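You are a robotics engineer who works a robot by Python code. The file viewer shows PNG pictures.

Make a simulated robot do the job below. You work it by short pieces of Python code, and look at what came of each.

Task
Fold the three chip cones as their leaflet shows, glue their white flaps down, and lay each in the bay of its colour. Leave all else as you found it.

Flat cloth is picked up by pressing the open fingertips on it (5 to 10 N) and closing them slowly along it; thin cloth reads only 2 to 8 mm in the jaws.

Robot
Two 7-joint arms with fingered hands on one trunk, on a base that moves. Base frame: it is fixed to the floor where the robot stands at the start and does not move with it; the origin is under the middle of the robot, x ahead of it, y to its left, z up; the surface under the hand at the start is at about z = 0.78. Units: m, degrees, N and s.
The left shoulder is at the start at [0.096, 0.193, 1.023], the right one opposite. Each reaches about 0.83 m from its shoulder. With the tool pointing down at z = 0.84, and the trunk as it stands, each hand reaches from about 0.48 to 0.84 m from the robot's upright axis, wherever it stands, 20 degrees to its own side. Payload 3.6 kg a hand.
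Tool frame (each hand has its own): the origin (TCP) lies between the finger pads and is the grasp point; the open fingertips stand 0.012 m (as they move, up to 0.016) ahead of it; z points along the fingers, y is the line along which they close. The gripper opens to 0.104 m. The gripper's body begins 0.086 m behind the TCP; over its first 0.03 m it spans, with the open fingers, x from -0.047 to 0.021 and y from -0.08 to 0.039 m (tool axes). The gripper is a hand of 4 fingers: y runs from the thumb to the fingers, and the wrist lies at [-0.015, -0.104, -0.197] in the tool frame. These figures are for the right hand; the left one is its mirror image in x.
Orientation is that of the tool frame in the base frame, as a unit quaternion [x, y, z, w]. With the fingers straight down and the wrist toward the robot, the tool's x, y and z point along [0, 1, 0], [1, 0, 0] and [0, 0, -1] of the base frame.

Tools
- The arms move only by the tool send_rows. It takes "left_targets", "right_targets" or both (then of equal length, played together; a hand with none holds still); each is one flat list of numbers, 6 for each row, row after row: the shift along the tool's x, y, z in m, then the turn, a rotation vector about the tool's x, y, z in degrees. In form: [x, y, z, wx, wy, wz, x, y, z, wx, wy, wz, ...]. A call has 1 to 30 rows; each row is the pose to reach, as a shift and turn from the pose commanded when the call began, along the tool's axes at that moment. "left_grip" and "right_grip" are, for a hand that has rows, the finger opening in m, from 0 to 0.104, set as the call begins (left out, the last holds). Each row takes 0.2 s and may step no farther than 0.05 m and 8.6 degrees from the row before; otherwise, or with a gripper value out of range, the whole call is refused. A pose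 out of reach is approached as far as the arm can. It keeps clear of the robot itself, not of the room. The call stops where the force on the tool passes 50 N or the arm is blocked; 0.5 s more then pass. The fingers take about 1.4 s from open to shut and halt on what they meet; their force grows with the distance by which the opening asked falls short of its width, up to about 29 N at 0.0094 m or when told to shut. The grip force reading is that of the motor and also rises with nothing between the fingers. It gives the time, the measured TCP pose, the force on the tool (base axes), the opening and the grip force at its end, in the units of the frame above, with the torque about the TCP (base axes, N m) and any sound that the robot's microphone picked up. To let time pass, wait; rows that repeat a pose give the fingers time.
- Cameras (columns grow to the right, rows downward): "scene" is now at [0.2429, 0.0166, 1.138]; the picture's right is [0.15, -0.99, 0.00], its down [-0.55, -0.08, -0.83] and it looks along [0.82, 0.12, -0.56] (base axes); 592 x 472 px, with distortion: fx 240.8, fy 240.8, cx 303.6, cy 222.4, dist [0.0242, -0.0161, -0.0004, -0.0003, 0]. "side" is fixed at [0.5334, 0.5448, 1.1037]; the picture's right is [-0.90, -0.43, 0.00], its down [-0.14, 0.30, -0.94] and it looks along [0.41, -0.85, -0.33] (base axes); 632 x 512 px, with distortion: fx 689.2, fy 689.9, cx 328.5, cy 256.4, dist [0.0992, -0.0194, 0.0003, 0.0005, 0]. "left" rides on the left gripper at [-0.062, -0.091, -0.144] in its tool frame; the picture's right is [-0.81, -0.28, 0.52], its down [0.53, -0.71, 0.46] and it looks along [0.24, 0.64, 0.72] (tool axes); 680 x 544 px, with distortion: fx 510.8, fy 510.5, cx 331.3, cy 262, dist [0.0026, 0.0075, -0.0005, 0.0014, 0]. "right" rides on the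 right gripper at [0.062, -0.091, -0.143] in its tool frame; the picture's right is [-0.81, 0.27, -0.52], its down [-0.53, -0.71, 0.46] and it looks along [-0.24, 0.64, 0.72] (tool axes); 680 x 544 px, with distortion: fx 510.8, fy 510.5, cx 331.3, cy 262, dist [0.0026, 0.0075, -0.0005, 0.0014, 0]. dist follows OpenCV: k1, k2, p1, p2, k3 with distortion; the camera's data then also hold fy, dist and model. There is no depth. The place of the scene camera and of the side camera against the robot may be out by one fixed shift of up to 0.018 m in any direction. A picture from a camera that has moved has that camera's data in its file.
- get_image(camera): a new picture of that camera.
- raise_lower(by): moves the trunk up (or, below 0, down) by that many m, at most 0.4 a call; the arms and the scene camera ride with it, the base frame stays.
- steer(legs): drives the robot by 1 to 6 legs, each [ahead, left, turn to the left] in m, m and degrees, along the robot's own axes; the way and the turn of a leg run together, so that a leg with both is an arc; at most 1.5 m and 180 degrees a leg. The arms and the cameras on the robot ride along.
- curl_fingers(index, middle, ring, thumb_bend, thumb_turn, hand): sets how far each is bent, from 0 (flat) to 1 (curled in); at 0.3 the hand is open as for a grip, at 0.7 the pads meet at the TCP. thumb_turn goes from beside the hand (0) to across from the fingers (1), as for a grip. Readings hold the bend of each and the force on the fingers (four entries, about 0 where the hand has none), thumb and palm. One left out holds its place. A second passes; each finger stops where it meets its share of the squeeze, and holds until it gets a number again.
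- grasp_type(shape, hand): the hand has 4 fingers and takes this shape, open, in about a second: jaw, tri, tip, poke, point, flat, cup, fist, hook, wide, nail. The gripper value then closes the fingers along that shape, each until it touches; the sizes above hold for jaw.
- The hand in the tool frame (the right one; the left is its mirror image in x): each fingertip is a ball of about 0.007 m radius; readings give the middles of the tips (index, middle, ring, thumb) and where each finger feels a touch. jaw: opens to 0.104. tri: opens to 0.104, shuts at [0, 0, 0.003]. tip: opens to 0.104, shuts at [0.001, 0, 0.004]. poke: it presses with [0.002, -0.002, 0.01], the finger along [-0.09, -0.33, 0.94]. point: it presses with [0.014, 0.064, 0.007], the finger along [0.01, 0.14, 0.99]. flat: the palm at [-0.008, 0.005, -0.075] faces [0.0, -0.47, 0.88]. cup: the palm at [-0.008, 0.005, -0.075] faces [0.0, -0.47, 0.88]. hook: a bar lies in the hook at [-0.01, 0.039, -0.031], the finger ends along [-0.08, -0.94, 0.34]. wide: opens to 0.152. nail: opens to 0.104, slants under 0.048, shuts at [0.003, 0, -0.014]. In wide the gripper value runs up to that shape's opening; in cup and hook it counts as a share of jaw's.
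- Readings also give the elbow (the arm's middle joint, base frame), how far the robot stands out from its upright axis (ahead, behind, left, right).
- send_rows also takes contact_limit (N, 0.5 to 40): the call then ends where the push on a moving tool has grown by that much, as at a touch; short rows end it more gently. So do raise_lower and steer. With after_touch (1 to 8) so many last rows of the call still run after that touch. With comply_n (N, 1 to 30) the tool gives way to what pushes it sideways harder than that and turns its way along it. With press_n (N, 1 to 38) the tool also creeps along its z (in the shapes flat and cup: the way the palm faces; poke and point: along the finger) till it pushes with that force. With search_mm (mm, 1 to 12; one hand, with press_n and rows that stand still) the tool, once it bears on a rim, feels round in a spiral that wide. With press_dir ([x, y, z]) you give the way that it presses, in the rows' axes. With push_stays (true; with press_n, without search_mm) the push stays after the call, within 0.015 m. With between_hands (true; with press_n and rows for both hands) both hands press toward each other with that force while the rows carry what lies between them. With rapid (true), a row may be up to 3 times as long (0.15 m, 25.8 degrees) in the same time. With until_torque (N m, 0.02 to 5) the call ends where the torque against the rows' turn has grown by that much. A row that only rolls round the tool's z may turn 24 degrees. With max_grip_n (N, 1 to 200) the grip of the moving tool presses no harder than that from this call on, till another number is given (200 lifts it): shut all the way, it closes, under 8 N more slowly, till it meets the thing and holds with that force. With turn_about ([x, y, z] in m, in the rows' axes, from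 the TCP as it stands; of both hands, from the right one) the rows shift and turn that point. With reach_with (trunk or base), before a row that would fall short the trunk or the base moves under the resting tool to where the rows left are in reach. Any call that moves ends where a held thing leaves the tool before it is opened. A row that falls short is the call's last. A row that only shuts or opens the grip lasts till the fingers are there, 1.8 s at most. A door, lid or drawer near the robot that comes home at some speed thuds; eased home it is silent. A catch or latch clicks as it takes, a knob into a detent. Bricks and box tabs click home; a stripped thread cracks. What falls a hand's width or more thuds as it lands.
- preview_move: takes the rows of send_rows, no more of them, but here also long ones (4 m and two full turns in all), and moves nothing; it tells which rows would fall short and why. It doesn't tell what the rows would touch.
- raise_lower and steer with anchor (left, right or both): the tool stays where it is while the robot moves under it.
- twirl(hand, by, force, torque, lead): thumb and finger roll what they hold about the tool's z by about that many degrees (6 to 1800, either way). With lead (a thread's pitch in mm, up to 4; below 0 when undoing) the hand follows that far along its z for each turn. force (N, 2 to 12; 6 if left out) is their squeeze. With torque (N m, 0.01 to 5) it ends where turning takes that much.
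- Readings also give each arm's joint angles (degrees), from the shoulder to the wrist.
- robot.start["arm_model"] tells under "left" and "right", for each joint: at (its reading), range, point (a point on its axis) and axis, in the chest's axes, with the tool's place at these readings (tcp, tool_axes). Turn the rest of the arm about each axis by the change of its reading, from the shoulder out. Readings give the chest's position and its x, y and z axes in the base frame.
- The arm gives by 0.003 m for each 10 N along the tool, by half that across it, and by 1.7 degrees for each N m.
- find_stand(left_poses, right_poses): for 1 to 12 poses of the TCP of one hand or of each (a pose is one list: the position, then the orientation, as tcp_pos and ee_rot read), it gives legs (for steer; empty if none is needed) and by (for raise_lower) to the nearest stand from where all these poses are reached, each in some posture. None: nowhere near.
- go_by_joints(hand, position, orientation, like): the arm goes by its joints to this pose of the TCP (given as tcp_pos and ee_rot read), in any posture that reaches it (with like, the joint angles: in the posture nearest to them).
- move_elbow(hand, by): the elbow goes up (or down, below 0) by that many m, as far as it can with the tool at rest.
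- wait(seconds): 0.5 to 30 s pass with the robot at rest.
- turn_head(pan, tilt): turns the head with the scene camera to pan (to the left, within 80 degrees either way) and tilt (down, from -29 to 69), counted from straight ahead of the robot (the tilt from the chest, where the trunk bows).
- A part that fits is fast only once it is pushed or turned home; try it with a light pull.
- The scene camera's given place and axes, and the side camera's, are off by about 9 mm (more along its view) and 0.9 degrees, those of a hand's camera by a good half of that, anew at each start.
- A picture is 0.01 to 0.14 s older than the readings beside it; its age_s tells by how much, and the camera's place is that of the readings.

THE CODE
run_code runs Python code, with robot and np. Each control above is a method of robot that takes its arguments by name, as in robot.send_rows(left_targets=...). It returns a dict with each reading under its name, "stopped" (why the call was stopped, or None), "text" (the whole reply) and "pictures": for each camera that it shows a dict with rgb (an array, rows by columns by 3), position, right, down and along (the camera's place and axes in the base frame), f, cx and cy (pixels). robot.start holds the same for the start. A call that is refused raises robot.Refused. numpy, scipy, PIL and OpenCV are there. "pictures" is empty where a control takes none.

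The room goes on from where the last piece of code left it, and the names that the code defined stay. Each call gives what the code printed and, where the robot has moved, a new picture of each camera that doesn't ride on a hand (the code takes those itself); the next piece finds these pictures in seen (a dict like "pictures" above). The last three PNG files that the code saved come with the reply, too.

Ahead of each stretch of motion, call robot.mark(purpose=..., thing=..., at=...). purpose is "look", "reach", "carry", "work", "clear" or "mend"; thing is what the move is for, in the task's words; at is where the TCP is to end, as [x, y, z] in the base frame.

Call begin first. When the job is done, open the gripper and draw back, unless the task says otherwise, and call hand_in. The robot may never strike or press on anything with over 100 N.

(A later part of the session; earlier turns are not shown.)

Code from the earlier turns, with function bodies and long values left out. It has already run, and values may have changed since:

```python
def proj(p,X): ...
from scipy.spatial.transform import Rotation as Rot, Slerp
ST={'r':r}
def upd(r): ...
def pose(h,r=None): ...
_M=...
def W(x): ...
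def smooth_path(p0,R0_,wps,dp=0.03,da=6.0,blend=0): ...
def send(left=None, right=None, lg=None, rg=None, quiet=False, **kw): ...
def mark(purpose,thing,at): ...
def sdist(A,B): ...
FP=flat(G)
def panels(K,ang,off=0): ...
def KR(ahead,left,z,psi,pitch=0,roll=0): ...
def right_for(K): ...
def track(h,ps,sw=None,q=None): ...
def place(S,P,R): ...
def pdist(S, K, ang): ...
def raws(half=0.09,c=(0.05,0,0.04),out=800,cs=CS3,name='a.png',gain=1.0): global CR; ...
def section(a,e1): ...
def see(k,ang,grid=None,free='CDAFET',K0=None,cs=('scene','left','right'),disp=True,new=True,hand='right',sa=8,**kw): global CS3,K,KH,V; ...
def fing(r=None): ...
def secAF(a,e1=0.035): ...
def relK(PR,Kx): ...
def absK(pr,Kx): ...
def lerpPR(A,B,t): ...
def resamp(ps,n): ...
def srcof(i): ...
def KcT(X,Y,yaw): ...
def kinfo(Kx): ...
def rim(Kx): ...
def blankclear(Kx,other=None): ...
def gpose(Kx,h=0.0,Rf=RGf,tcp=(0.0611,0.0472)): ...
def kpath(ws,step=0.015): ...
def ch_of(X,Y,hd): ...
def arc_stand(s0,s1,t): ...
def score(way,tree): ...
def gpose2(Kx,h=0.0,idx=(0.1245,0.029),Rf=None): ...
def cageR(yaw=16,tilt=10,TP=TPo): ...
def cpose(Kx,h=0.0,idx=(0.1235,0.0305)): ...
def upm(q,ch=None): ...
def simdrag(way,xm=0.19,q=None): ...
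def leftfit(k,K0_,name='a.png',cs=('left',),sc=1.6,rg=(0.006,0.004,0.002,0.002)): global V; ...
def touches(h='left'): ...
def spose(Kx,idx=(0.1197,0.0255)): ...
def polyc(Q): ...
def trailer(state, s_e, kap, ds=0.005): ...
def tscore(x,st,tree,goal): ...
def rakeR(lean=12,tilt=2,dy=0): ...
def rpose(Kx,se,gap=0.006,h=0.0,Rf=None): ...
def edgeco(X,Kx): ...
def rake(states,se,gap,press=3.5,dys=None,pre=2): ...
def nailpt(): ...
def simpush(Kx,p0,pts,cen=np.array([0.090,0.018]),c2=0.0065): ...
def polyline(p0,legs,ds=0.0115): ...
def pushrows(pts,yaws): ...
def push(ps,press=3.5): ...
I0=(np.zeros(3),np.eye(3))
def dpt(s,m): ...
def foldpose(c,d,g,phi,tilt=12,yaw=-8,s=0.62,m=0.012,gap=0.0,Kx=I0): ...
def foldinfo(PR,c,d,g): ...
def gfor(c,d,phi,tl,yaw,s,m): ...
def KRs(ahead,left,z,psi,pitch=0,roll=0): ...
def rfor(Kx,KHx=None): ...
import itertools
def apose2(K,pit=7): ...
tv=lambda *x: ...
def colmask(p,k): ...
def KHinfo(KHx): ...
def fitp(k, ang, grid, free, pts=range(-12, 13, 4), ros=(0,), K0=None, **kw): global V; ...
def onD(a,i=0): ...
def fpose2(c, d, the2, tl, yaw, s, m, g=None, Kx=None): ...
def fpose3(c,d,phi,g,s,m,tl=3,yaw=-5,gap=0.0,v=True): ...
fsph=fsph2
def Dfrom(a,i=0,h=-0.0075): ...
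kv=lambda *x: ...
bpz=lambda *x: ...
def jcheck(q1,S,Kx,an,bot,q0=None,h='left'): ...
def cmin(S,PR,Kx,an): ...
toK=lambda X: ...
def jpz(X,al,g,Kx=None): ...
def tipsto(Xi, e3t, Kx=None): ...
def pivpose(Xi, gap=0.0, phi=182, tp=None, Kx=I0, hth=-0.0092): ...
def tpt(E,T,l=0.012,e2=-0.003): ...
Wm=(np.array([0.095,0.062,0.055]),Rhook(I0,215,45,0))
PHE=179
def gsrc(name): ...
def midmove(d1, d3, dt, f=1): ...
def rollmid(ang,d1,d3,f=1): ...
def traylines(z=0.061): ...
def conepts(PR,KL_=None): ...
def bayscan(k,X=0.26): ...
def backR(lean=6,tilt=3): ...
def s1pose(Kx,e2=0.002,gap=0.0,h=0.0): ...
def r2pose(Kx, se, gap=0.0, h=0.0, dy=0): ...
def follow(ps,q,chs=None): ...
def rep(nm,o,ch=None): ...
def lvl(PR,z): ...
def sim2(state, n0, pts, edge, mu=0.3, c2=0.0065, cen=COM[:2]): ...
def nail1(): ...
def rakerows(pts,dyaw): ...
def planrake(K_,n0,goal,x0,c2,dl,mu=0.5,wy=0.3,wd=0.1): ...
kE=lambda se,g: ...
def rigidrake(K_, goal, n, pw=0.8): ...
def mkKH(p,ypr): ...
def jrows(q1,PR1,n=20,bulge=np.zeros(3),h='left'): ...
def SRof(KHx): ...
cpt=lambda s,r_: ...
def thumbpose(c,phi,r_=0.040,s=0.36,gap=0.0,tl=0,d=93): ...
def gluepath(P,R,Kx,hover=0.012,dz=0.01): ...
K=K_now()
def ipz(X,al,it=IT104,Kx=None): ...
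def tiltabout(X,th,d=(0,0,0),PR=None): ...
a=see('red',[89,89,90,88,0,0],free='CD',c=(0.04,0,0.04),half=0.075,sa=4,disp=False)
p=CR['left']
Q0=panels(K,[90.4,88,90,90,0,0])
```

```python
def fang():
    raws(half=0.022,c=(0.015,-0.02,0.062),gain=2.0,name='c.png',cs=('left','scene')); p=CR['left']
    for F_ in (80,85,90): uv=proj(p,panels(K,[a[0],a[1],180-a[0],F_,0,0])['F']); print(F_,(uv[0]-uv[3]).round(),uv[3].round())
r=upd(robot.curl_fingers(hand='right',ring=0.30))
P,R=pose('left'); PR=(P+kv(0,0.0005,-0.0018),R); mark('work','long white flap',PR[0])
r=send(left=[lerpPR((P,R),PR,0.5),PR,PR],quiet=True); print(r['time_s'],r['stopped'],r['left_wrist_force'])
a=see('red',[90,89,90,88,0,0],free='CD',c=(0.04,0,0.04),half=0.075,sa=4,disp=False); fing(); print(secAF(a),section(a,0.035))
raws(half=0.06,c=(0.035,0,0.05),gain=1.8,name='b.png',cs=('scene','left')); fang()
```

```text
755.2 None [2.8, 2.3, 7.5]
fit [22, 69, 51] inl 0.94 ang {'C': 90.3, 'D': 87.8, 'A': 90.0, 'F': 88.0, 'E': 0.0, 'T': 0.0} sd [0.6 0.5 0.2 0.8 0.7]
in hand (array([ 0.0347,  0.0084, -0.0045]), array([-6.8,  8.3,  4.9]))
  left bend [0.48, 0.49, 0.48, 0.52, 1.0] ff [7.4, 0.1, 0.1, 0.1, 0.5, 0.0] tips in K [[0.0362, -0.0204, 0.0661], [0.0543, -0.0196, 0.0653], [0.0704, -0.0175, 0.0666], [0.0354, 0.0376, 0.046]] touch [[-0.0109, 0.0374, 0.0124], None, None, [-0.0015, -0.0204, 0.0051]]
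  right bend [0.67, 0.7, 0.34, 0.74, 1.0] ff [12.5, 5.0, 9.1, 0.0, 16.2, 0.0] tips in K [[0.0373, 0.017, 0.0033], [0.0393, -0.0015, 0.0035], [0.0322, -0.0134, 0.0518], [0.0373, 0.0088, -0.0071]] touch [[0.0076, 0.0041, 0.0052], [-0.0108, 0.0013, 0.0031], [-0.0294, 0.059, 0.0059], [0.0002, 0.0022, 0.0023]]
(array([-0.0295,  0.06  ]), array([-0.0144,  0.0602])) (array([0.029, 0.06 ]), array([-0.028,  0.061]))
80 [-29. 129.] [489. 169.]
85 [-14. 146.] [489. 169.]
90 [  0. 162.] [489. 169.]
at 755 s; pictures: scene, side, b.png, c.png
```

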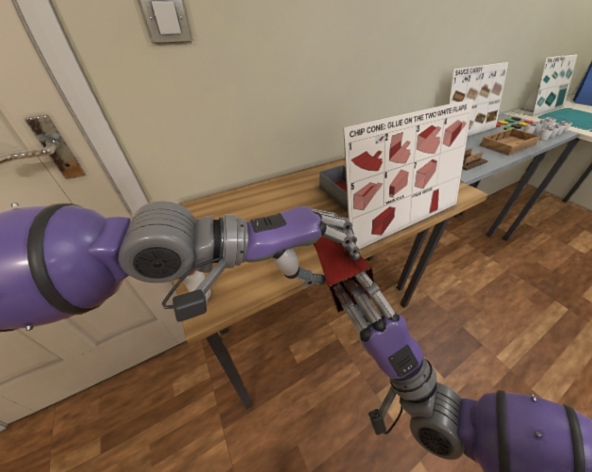

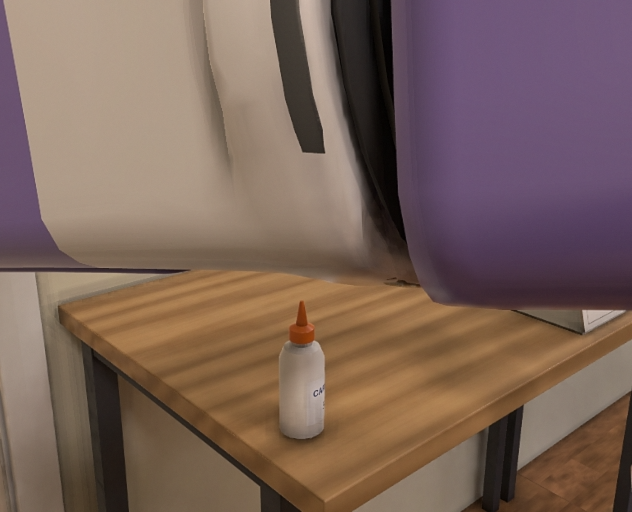

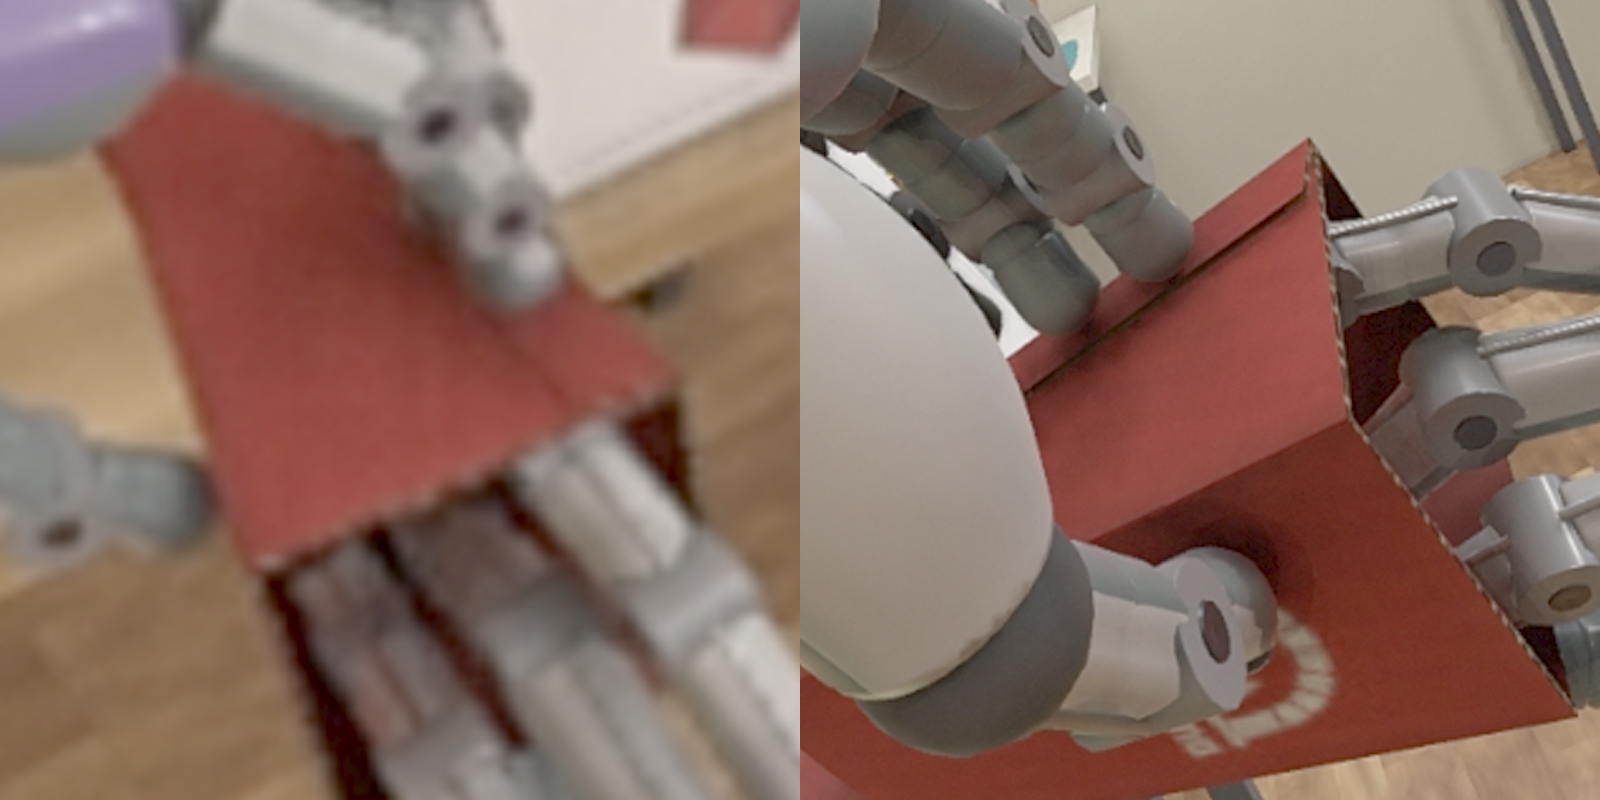

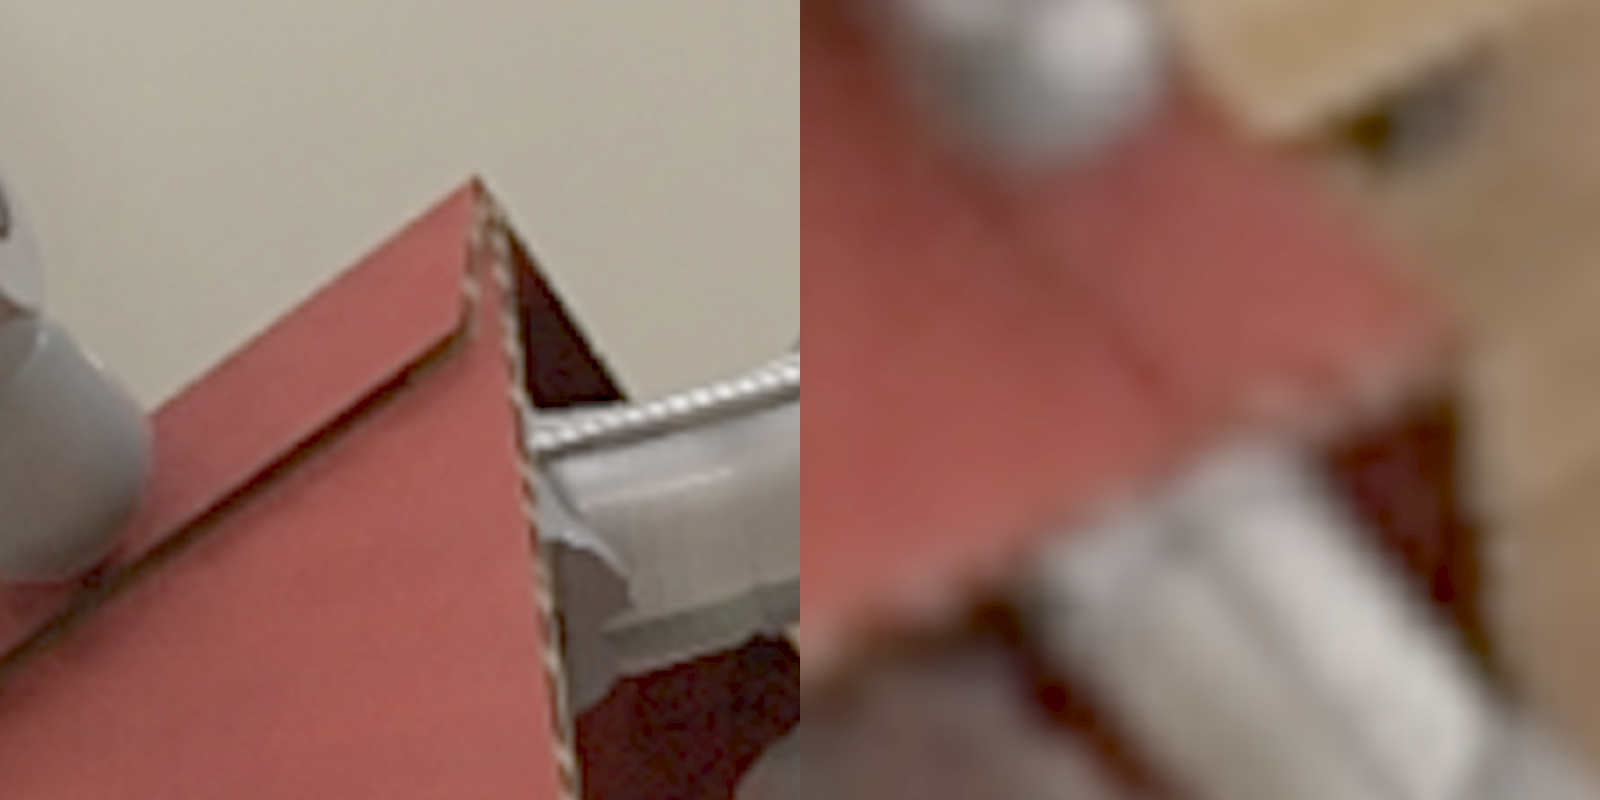

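```python
r=upd(robot.wait(seconds=4)); print(r['time_s']); fing()
if r['left_finger forces'][0]>5:
    r=upd(robot.wait(seconds=29)); print(r['time_s'])
a=see('red',[90,89,90,88,0,0],free='CD',c=(0.04,0,0.04),half=0.075,sa=4,disp=False); fing()
raws(half=0.06,c=(0.035,0,0.05),gain=1.8,name='b.png',cs=('scene','left')); fang()
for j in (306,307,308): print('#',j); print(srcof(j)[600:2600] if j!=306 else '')
```

```text
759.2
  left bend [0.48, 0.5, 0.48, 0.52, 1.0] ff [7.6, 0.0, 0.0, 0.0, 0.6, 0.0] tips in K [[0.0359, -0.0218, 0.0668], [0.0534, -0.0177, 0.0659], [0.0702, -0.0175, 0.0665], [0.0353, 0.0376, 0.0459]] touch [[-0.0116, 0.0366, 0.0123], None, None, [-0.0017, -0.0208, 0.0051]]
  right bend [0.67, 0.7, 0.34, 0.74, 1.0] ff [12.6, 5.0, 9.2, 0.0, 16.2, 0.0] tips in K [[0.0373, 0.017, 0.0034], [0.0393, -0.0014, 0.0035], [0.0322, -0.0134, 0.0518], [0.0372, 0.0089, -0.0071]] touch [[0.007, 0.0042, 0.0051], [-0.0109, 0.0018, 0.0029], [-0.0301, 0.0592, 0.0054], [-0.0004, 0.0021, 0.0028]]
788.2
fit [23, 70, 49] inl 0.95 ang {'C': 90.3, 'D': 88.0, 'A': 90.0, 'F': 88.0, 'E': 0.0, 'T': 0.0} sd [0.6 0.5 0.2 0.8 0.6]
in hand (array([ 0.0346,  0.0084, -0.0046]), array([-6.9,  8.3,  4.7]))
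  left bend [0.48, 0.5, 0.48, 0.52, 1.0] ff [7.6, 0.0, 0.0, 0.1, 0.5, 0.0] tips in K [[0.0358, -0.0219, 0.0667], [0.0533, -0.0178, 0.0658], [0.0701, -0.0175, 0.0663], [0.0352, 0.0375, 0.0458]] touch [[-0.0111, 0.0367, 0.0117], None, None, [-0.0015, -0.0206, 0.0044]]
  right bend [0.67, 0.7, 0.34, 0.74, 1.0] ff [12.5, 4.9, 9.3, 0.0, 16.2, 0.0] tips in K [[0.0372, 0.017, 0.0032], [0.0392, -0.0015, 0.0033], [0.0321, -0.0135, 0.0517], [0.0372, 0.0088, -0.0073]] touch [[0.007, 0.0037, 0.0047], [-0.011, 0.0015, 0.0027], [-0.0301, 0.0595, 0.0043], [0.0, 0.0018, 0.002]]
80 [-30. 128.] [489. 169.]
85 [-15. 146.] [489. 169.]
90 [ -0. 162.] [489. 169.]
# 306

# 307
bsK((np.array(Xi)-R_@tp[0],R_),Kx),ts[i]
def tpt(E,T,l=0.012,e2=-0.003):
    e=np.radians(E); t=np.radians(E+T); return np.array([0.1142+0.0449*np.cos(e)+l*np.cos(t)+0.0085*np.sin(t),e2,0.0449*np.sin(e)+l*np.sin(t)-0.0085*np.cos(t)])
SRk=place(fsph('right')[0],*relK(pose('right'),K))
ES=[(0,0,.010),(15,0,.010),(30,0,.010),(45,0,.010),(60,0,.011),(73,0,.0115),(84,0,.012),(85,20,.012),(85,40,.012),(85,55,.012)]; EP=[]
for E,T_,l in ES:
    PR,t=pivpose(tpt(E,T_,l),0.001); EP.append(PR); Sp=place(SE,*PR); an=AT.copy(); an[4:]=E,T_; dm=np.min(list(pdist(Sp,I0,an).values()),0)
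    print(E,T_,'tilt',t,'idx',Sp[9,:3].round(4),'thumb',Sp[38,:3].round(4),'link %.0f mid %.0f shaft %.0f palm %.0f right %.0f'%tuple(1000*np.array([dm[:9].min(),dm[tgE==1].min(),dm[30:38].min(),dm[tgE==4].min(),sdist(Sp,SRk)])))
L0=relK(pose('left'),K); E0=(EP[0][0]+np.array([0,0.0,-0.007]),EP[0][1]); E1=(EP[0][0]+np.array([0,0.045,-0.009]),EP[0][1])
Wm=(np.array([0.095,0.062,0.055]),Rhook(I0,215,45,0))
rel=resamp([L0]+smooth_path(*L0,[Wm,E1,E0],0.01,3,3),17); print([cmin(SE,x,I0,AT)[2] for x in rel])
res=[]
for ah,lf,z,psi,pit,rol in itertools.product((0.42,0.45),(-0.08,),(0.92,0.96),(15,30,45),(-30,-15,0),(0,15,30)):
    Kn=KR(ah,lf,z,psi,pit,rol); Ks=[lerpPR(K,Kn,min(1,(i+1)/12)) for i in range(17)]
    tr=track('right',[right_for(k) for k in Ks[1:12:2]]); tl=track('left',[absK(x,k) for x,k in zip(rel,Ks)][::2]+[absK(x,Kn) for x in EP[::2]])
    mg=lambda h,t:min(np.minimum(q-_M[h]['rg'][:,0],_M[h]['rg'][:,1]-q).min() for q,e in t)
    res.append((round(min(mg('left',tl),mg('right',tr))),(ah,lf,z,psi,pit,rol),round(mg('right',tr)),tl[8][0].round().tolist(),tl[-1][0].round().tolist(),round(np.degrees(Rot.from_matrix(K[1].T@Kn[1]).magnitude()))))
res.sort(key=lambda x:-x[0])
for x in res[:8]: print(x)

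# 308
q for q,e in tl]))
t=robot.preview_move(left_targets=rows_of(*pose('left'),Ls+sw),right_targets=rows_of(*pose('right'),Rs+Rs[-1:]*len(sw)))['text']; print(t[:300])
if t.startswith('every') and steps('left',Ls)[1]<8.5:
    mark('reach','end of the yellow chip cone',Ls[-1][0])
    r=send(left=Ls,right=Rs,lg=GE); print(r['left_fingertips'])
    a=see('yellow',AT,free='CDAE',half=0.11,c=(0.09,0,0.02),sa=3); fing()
at 788 s; pictures: scene, side, b.png, c.png
```

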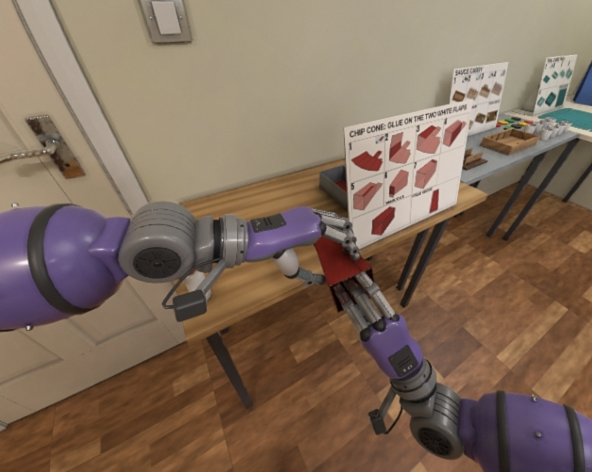

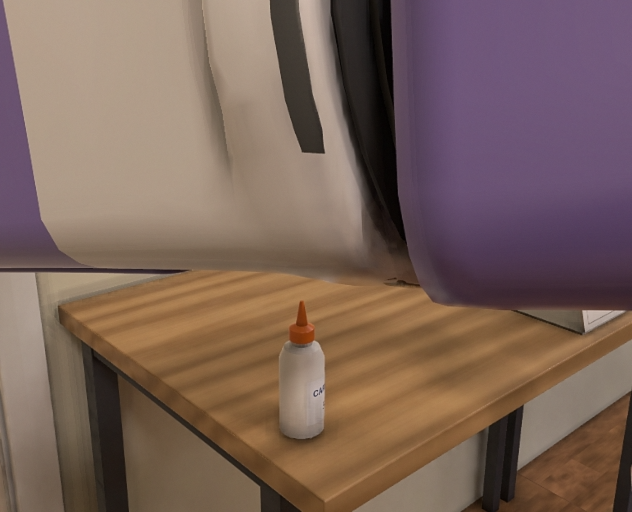

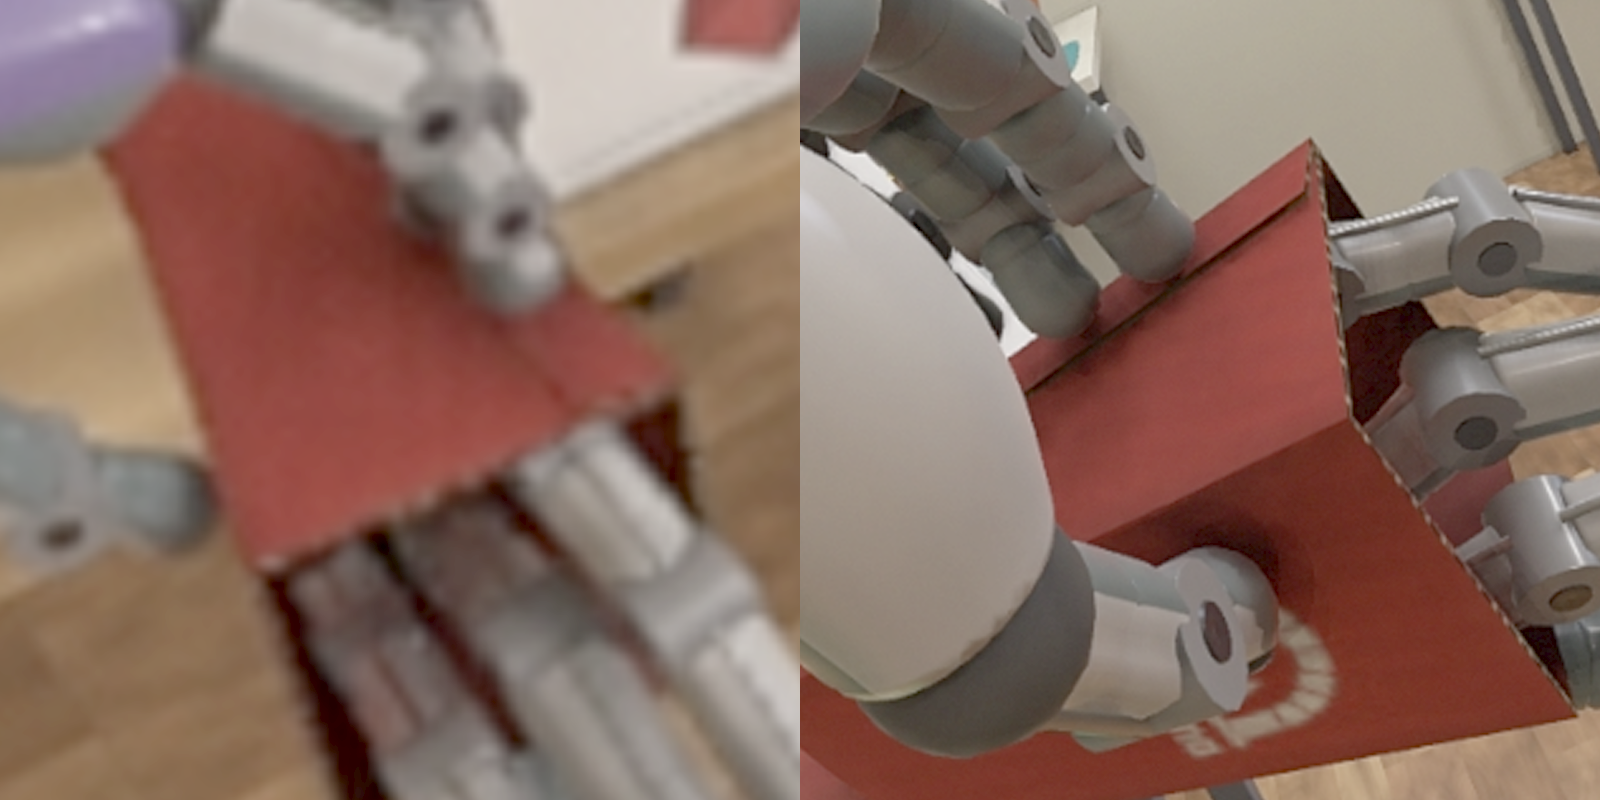

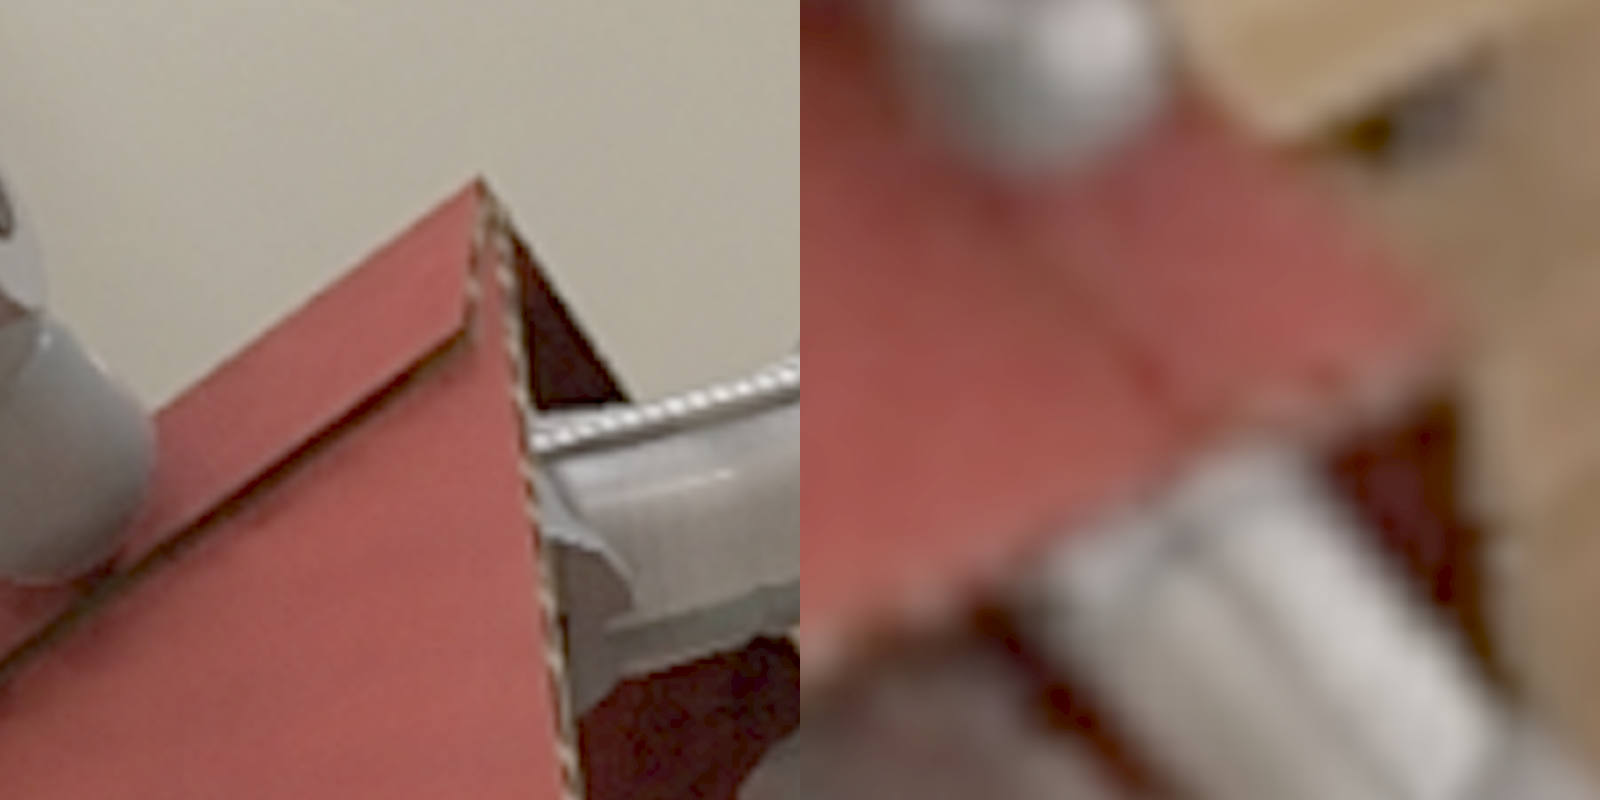

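```python
P,R=pose('left'); w=[(P+kv(0,0.0,0.003),R),(P+kv(0.001,0.002,0.007),R),(P+kv(0.003,0.008,0.012),R),(P+kv(0.008,0.020,0.016),R)]
mark('clear','long white flap',w[-1][0])
r=upd(robot.curl_fingers(hand='right',ring=0.345))
r=send(left=w,quiet=True); print(r['stopped'])
if r['stopped'] and 'left the tool' in r['stopped']: r=send(left=w[2:],quiet=True)
a=see('red',[90,88,89,88,0,0],free='CDAE',half=0.11,sa=4); fing()
raws(0.07,(0.045,0,0.04),800,name='b.png',gain=1.7,cs=('scene','left')); fang()
```

```text
stopped in row 2 (left hand): the held thing left the tool; the commanded pose is now the measured one
fit [16, 50, 36] inl 0.88 ang {'C': 93.1, 'D': 95.6, 'A': 91.8, 'F': 88.0, 'E': 1.9, 'T': 0.0} sd [0.7 0.5 0.3 1.  0.9 0.6 1. ]
in hand (array([ 0.0335,  0.0075, -0.0094]), array([-5.4, 16.9,  1.3]))
  left bend [0.49, 0.49, 0.48, 0.53, 1.0] ff [0.1, 0.1, 0.1, 0.0, 0.0, 0.0] tips in K [[0.0318, -0.007, 0.075], [0.0498, -0.006, 0.0752], [0.0654, -0.0055, 0.0801], [0.0342, 0.0508, 0.0592]] touch None
  right bend [0.66, 0.68, 0.34, 0.75, 1.0] ff [9.2, 6.4, 0.1, 0.0, 15.4, 0.0] tips in K [[0.0346, 0.016, 0.0007], [0.0368, -0.0025, 0.0012], [0.0201, -0.0181, 0.0435], [0.0345, 0.0072, -0.0092]] touch [[0.008, 0.0053, 0.0045], [-0.0108, 0.0035, 0.0043], None, [0.0005, 0.003, 0.0017]]
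80 [-29. 132.] [450. 124.]
85 [-12. 147.] [450. 124.]
90 [  5. 161.] [450. 124.]
at 791 s; pictures: scene, side, a.png, b.png, c.png
```

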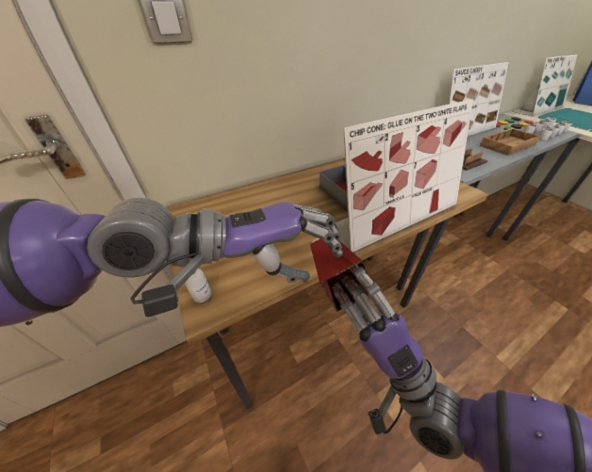

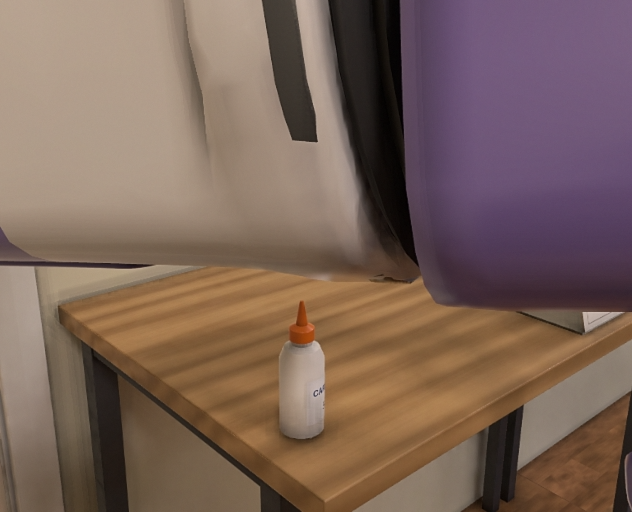

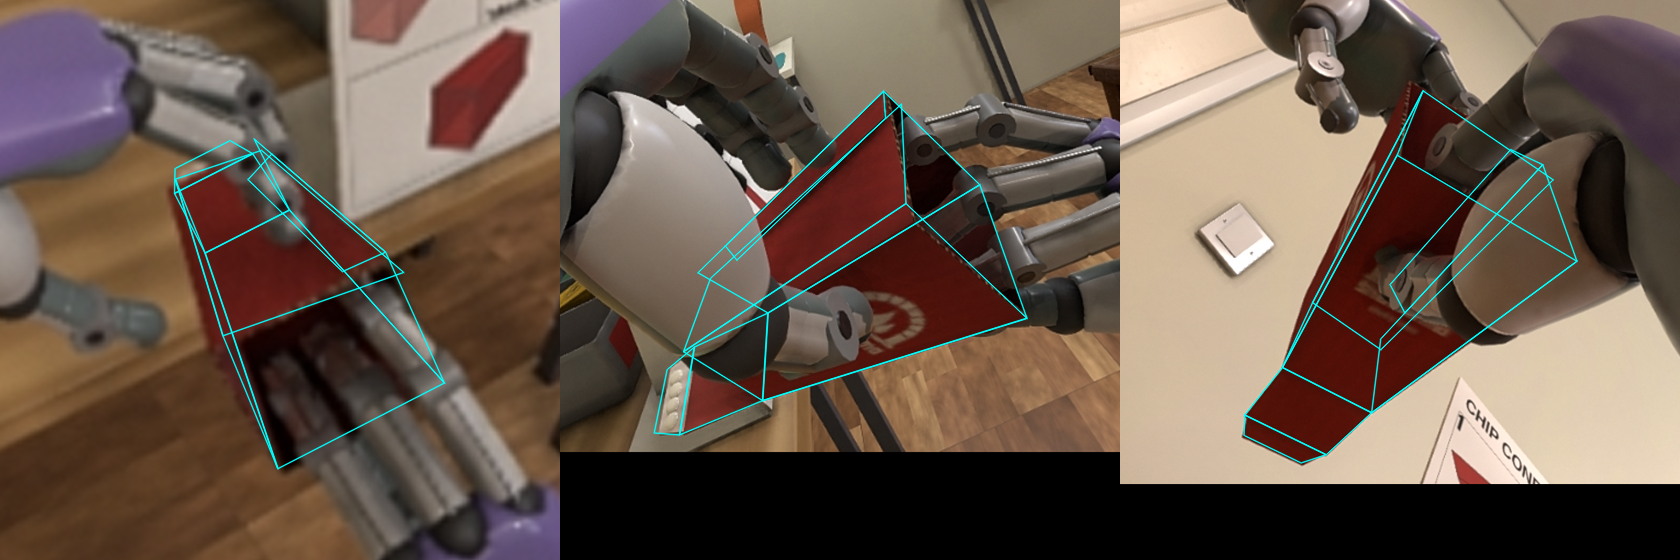

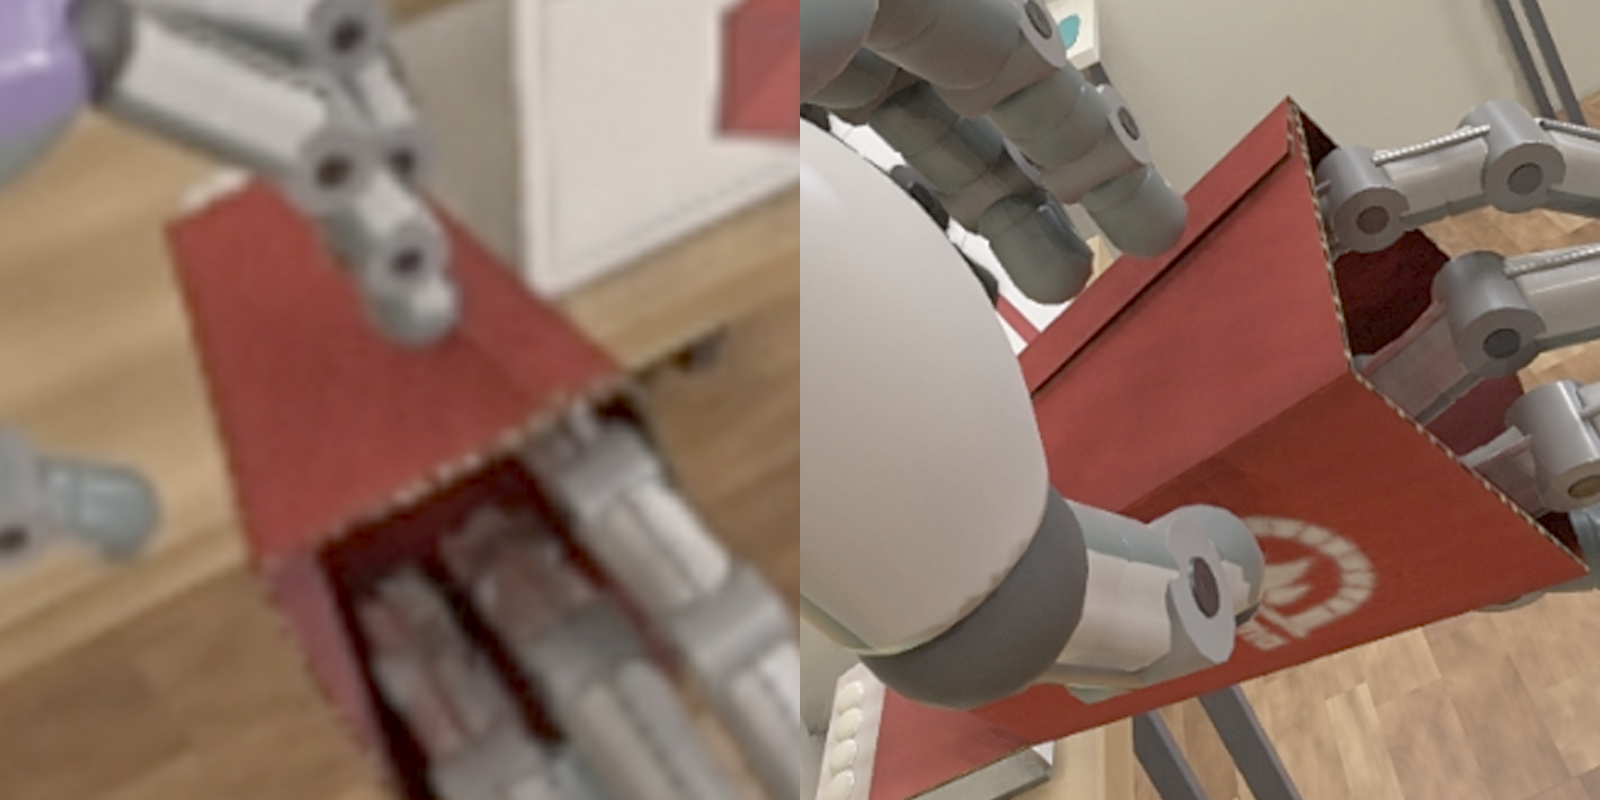

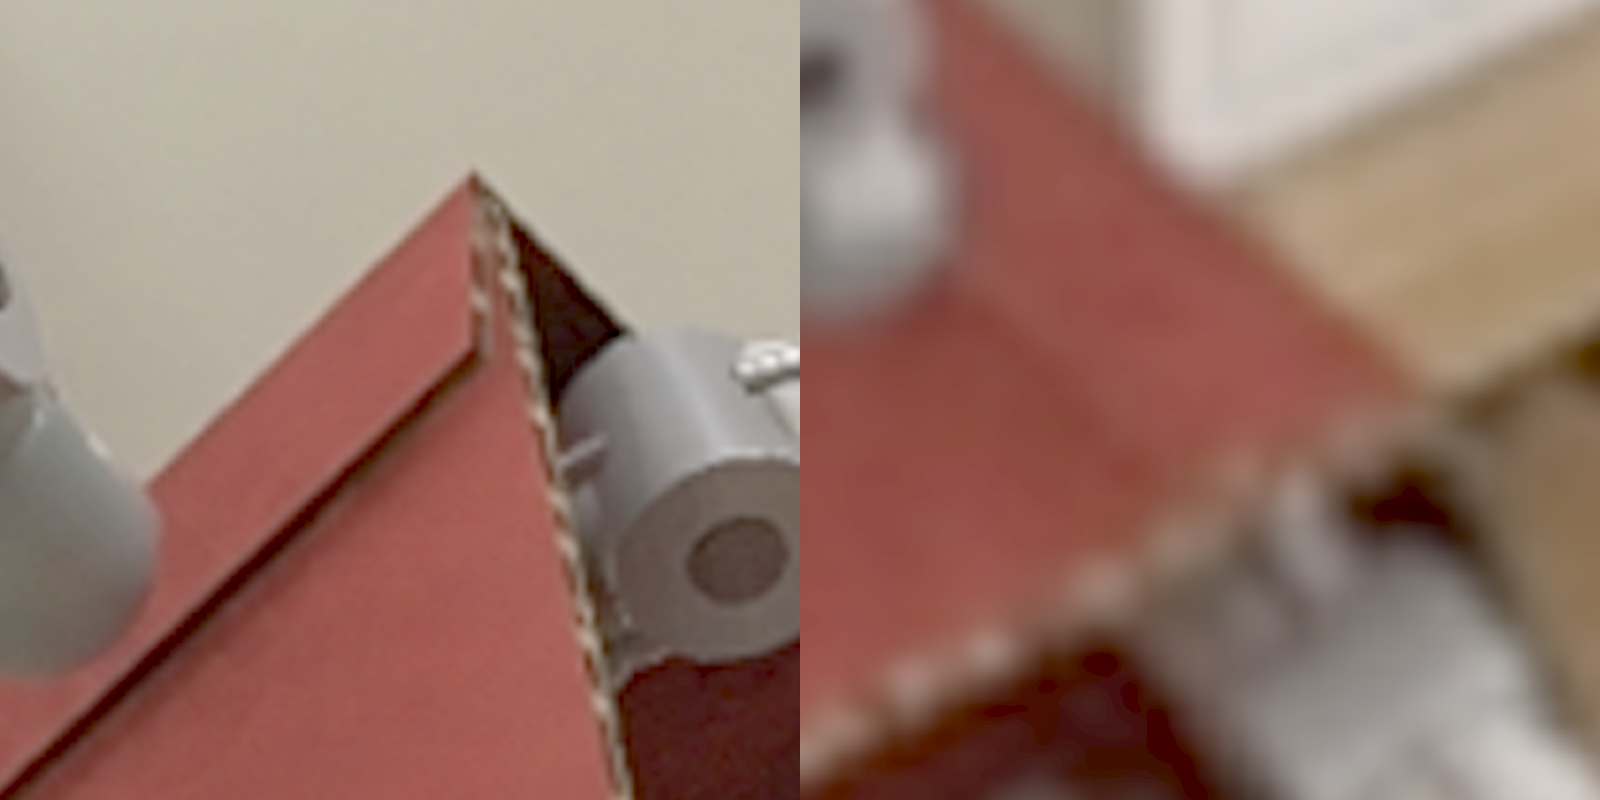

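```python
a=fitp('red',[89,89,89.5,88,0,0],dict(C=(85,89,93)),free='CDAE',pts=(-3,0,3),ros=(-6,-3,0,3),half=0.11,sa=3); fing(); print(section(a,0.035),secAF(a)); print(ST['r']['right_fingertips'],ST['r']['right_grasp_force'])
```

```text
coarse [(3123, 0, -3, [93.0, 89.0, 89.5, 88.0, 0.0, 0.0]), (3204, 0, 0, [93.0, 89.0, 89.5, 88.0, 0.0, 0.0])]
fit [24, 68, 55] inl 0.92 ang {'C': 89.0, 'D': 92.0, 'A': 91.0, 'F': 88.0, 'E': 0.1, 'T': 0.0} sd [0.6 0.5 0.2 0.7 1.  0.6 0.7]
in hand (array([ 0.0341,  0.0087, -0.0088]), array([-5. , 16.3, -0.5]))
  left bend [0.49, 0.49, 0.48, 0.53, 1.0] ff [0.1, 0.1, 0.1, 0.0, 0.0, 0.0] tips in K [[0.0331, -0.0084, 0.0752], [0.0512, -0.0076, 0.0752], [0.0668, -0.0073, 0.0799], [0.0358, 0.0498, 0.0612]] touch None
  right bend [0.66, 0.68, 0.34, 0.75, 1.0] ff [9.2, 6.4, 0.1, 0.0, 15.4, 0.0] tips in K [[0.0353, 0.0169, 0.0016], [0.0374, -0.0016, 0.0015], [0.0211, -0.0184, 0.0435], [0.0351, 0.0084, -0.0086]] touch [[0.008, 0.0053, 0.0045], [-0.0108, 0.0035, 0.0043], None, [0.0005, 0.003, 0.0017]]
(array([0.031, 0.06 ]), array([-0.027,  0.058])) (array([-0.0285,  0.06  ]), array([-0.0134,  0.0599]))
[[0.0079, 0.0095, 0.0048], [-0.0107, 0.009, 0.0052], [-0.0268, 0.054, -0.0001], [-0.0004, -0.0001, 0.001]] 15.6
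at 791 s; pictures: a.png
```

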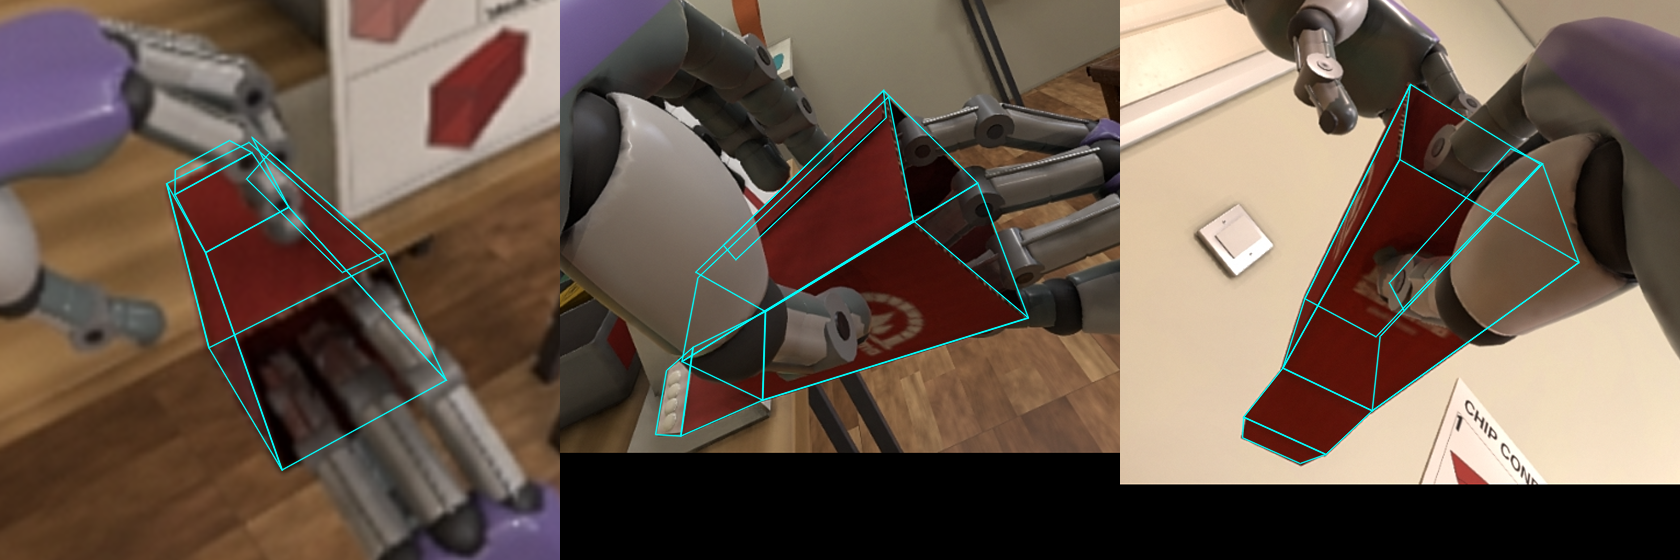

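```python
AT=np.array([89.3,90,89.5,88,0,0.])
TPE=np.array([[-0.006,0.0345,0.004],[0.011,0.0352,0.004],[0.0275,0.036,0.0],[0.0,-0.036,0.0025]]); SE,tgE=fsph('left',TPE)
SRk=place(fsph('right')[0],*relK(pose('right'),K))
ES=[(0,0,.007),(15,0,.007),(30,0,.0075),(45,0,.008),(60,0,.008),(73,0,.0085),(84,0,.0085),(85,20,.0085),(85,40,.0085),(85,60,.0085),(85,84,.0085)]; EP=[]
for E,T_,l in ES:
    PR,t=pivpose(tpt(E,T_,l),0.001,PHE); EP.append(PR); Sp=place(SE,*PR); an=AT.copy(); an[4:]=E,T_; dm=np.min(list(pdist(Sp,I0,an).values()),0)
    print(E,T_,'tilt',t,'idx',Sp[9,:3].round(4),'thumb',Sp[38,:3].round(4),'link %.0f mid %.0f shaft %.0f palm %.0f right %.0f'%tuple(1000*np.array([dm[:9].min(),dm[tgE==1].min(),dm[30:38].min(),dm[tgE==4].min(),sdist(Sp,SRk)])))
L0=relK(pose('left'),K); E0=(EP[0][0]+np.array([0,0.0,-0.008]),EP[0][1]); E1=(EP[0][0]+np.array([0,0.045,-0.011]),EP[0][1])
rel=resamp([L0]+smooth_path(*L0,[Wm,E1,E0],0.01,3,3),17); print([cmin(SE,x,I0,AT)[2] for x in rel])
res=[]
for ah,lf,z,psi,pit,rol in itertools.product((0.45,),(-0.08,),(0.94,0.96),(20,30,40),(-22,-15,-8),(-10,0,10)):
    Kn=KR(ah,lf,z,psi,pit,rol); Ks=[lerpPR(K,Kn,min(1,(i+1)/12)) for i in range(17)]
    tr=track('right',[right_for(k) for k in Ks[1:12:2]]); tl=track('left',[absK(x,k) for x,k in zip(rel,Ks)][::2]+[absK(x,Kn) for x in EP[::2]])
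    mg=lambda h,t:min(np.minimum(q-_M[h]['rg'][:,0],_M[h]['rg'][:,1]-q).min() for q,e in t)
    res.append((round(min(mg('left',tl),mg('right',tr))),(ah,lf,z,psi,pit,rol),round(mg('right',tr)),round(mg('left',tl)),tl[8][0].round().astype(int).tolist(),tl[-1][0].round().astype(int).tolist(),tr[-1][0].round().astype(int).tolist(),round(np.degrees(Rot.from_matrix(K[1].T@Kn[1]).magnitude()))))
res.sort(key=lambda x:-x[0])
for x in res[:8]+[x for x in res if x[1]==(0.45,-0.08,0.96,30,-15,0)]: print(x)
```

```text
0 0 tilt 93.5 idx [ 0.1661 -0.003  -0.0085] thumb [ 0.0953 -0.0027 -0.0102] link -2 mid 17 shaft -2 palm 52 right 35
15 0 tilt 82.25 idx [ 0.1665 -0.003   0.0052] thumb [ 0.0975 -0.0027 -0.0102] link -1 mid 17 shaft -1 palm 51 right 38
30 0 tilt 70.75 idx [ 0.1638 -0.003   0.0188] thumb [ 0.0992 -0.0027 -0.0101] link -1 mid 17 shaft 0 palm 50 right 40
45 0 tilt 58.75 idx [ 0.1576 -0.003   0.0314] thumb [ 0.1004 -0.0027 -0.0103] link -0 mid 17 shaft 1 palm 50 right 42
60 0 tilt 47.75 idx [ 0.148  -0.003   0.0416] thumb [ 0.0998 -0.0027 -0.0103] link 0 mid 16 shaft 1 palm 49 right 42
73 0 tilt 38.75 idx [ 0.1379 -0.003   0.0486] thumb [ 0.0985 -0.0027 -0.0102] link 1 mid 16 shaft 2 palm 49 right 42
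84 0 tilt 33.0 idx [ 0.1282 -0.003   0.0522] thumb [ 0.0949 -0.0027 -0.0102] link 1 mid 15 shaft 2 palm 48 right 40
85 20 tilt 27.5 idx [ 0.1241 -0.003   0.0551] thumb [ 0.0969 -0.0027 -0.0102] link 2 mid 13 shaft 2 palm 48 right 42
85 40 tilt 24.25 idx [ 0.1202 -0.003   0.0566] thumb [ 0.0967 -0.0027 -0.0102] link 3 mid 10 shaft 2 palm 48 right 43
85 60 tilt 24.25 idx [ 0.116  -0.003   0.0566] thumb [ 0.0925 -0.0027 -0.0102] link 4 mid 6 shaft 2 palm 48 right 39
85 84 tilt 28.25 idx [ 0.1114 -0.003   0.0547] thumb [ 0.0833 -0.0027 -0.0103] link 4 mid 1 shaft 2 palm 47 right 30
[0.01, 0.013, 0.014, 0.015, 0.014, 0.015, 0.018, 0.017, 0.015, 0.014, 0.017, 0.013, 0.013, 0.012, 0.016, 0.01, 0.006]
(16, (0.45, -0.08, 0.94, 40, -8, 0), 22, 16, [41, 21, -41, 119, 136, 41, -33], [49, 30, -49, 107, 58, 33, -5], [72, 37, -91, 86, 55, 93, -15], 32)
(15, (0.45, -0.08, 0.94, 30, -15, 10), 15, 15, [77, 40, -76, 120, 147, 55, -19], [82, 43, -82, 109, 82, 40, -14], [67, 30, -86, 83, 59, 100, -19], 40)
(15, (0.45, -0.08, 0.94, 40, -15, 0), 15, 15, [44, 24, -44, 119, 130, 41, -31], [54, 33, -53, 108, 58, 35, -8], [72, 33, -90, 79, 53, 100, -13], 37)
(15, (0.45, -0.08, 0.96, 30, -15, 0), 19, 15, [50, 27, -43, 117, 144, 32, -36], [37, -8, -5, 104, 114, -44, -82], [70, 35, -87, 86, 55, 96, -25], 33)
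(14, (0.45, -0.08, 0.94, 30, -15, 0), 16, 14, [45, 22, -38, 115, 144, 26, -41], [36, -9, -3, 101, 116, -47, -85], [69, 33, -88, 81, 54, 99, -23], 33)
(13, (0.45, -0.08, 0.94, 20, -15, 10), 14, 13, [77, 40, -71, 114, 150, 38, -20], [78, 39, -73, 101, 56, 33, 15], [65, 29, -84, 83, 60, 101, -29], 39)
(13, (0.45, -0.08, 0.96, 20, -22, 0), 13, 13, [55, 27, -42, 111, 150, 17, -42], [47, 0, -11, 95, 126, -49, -87], [69, 30, -84, 81, 53, 102, -33], 37)
(13, (0.45, -0.08, 0.96, 30, -8, 0), 25, 13, [50, 27, -44, 117, 149, 35, -34], [36, -9, -4, 104, 113, -41, -77], [70, 39, -88, 93, 58, 90, -27], 28)
(15, (0.45, -0.08, 0.96, 30, -15, 0), 19, 15, [50, 27, -43, 117, 144, 32, -36], [37, -8, -5, 104, 114, -44, -82], [70, 35, -87, 86, 55, 96, -25], 33)
at 791 s; pictures: none, as the robot has not moved
```

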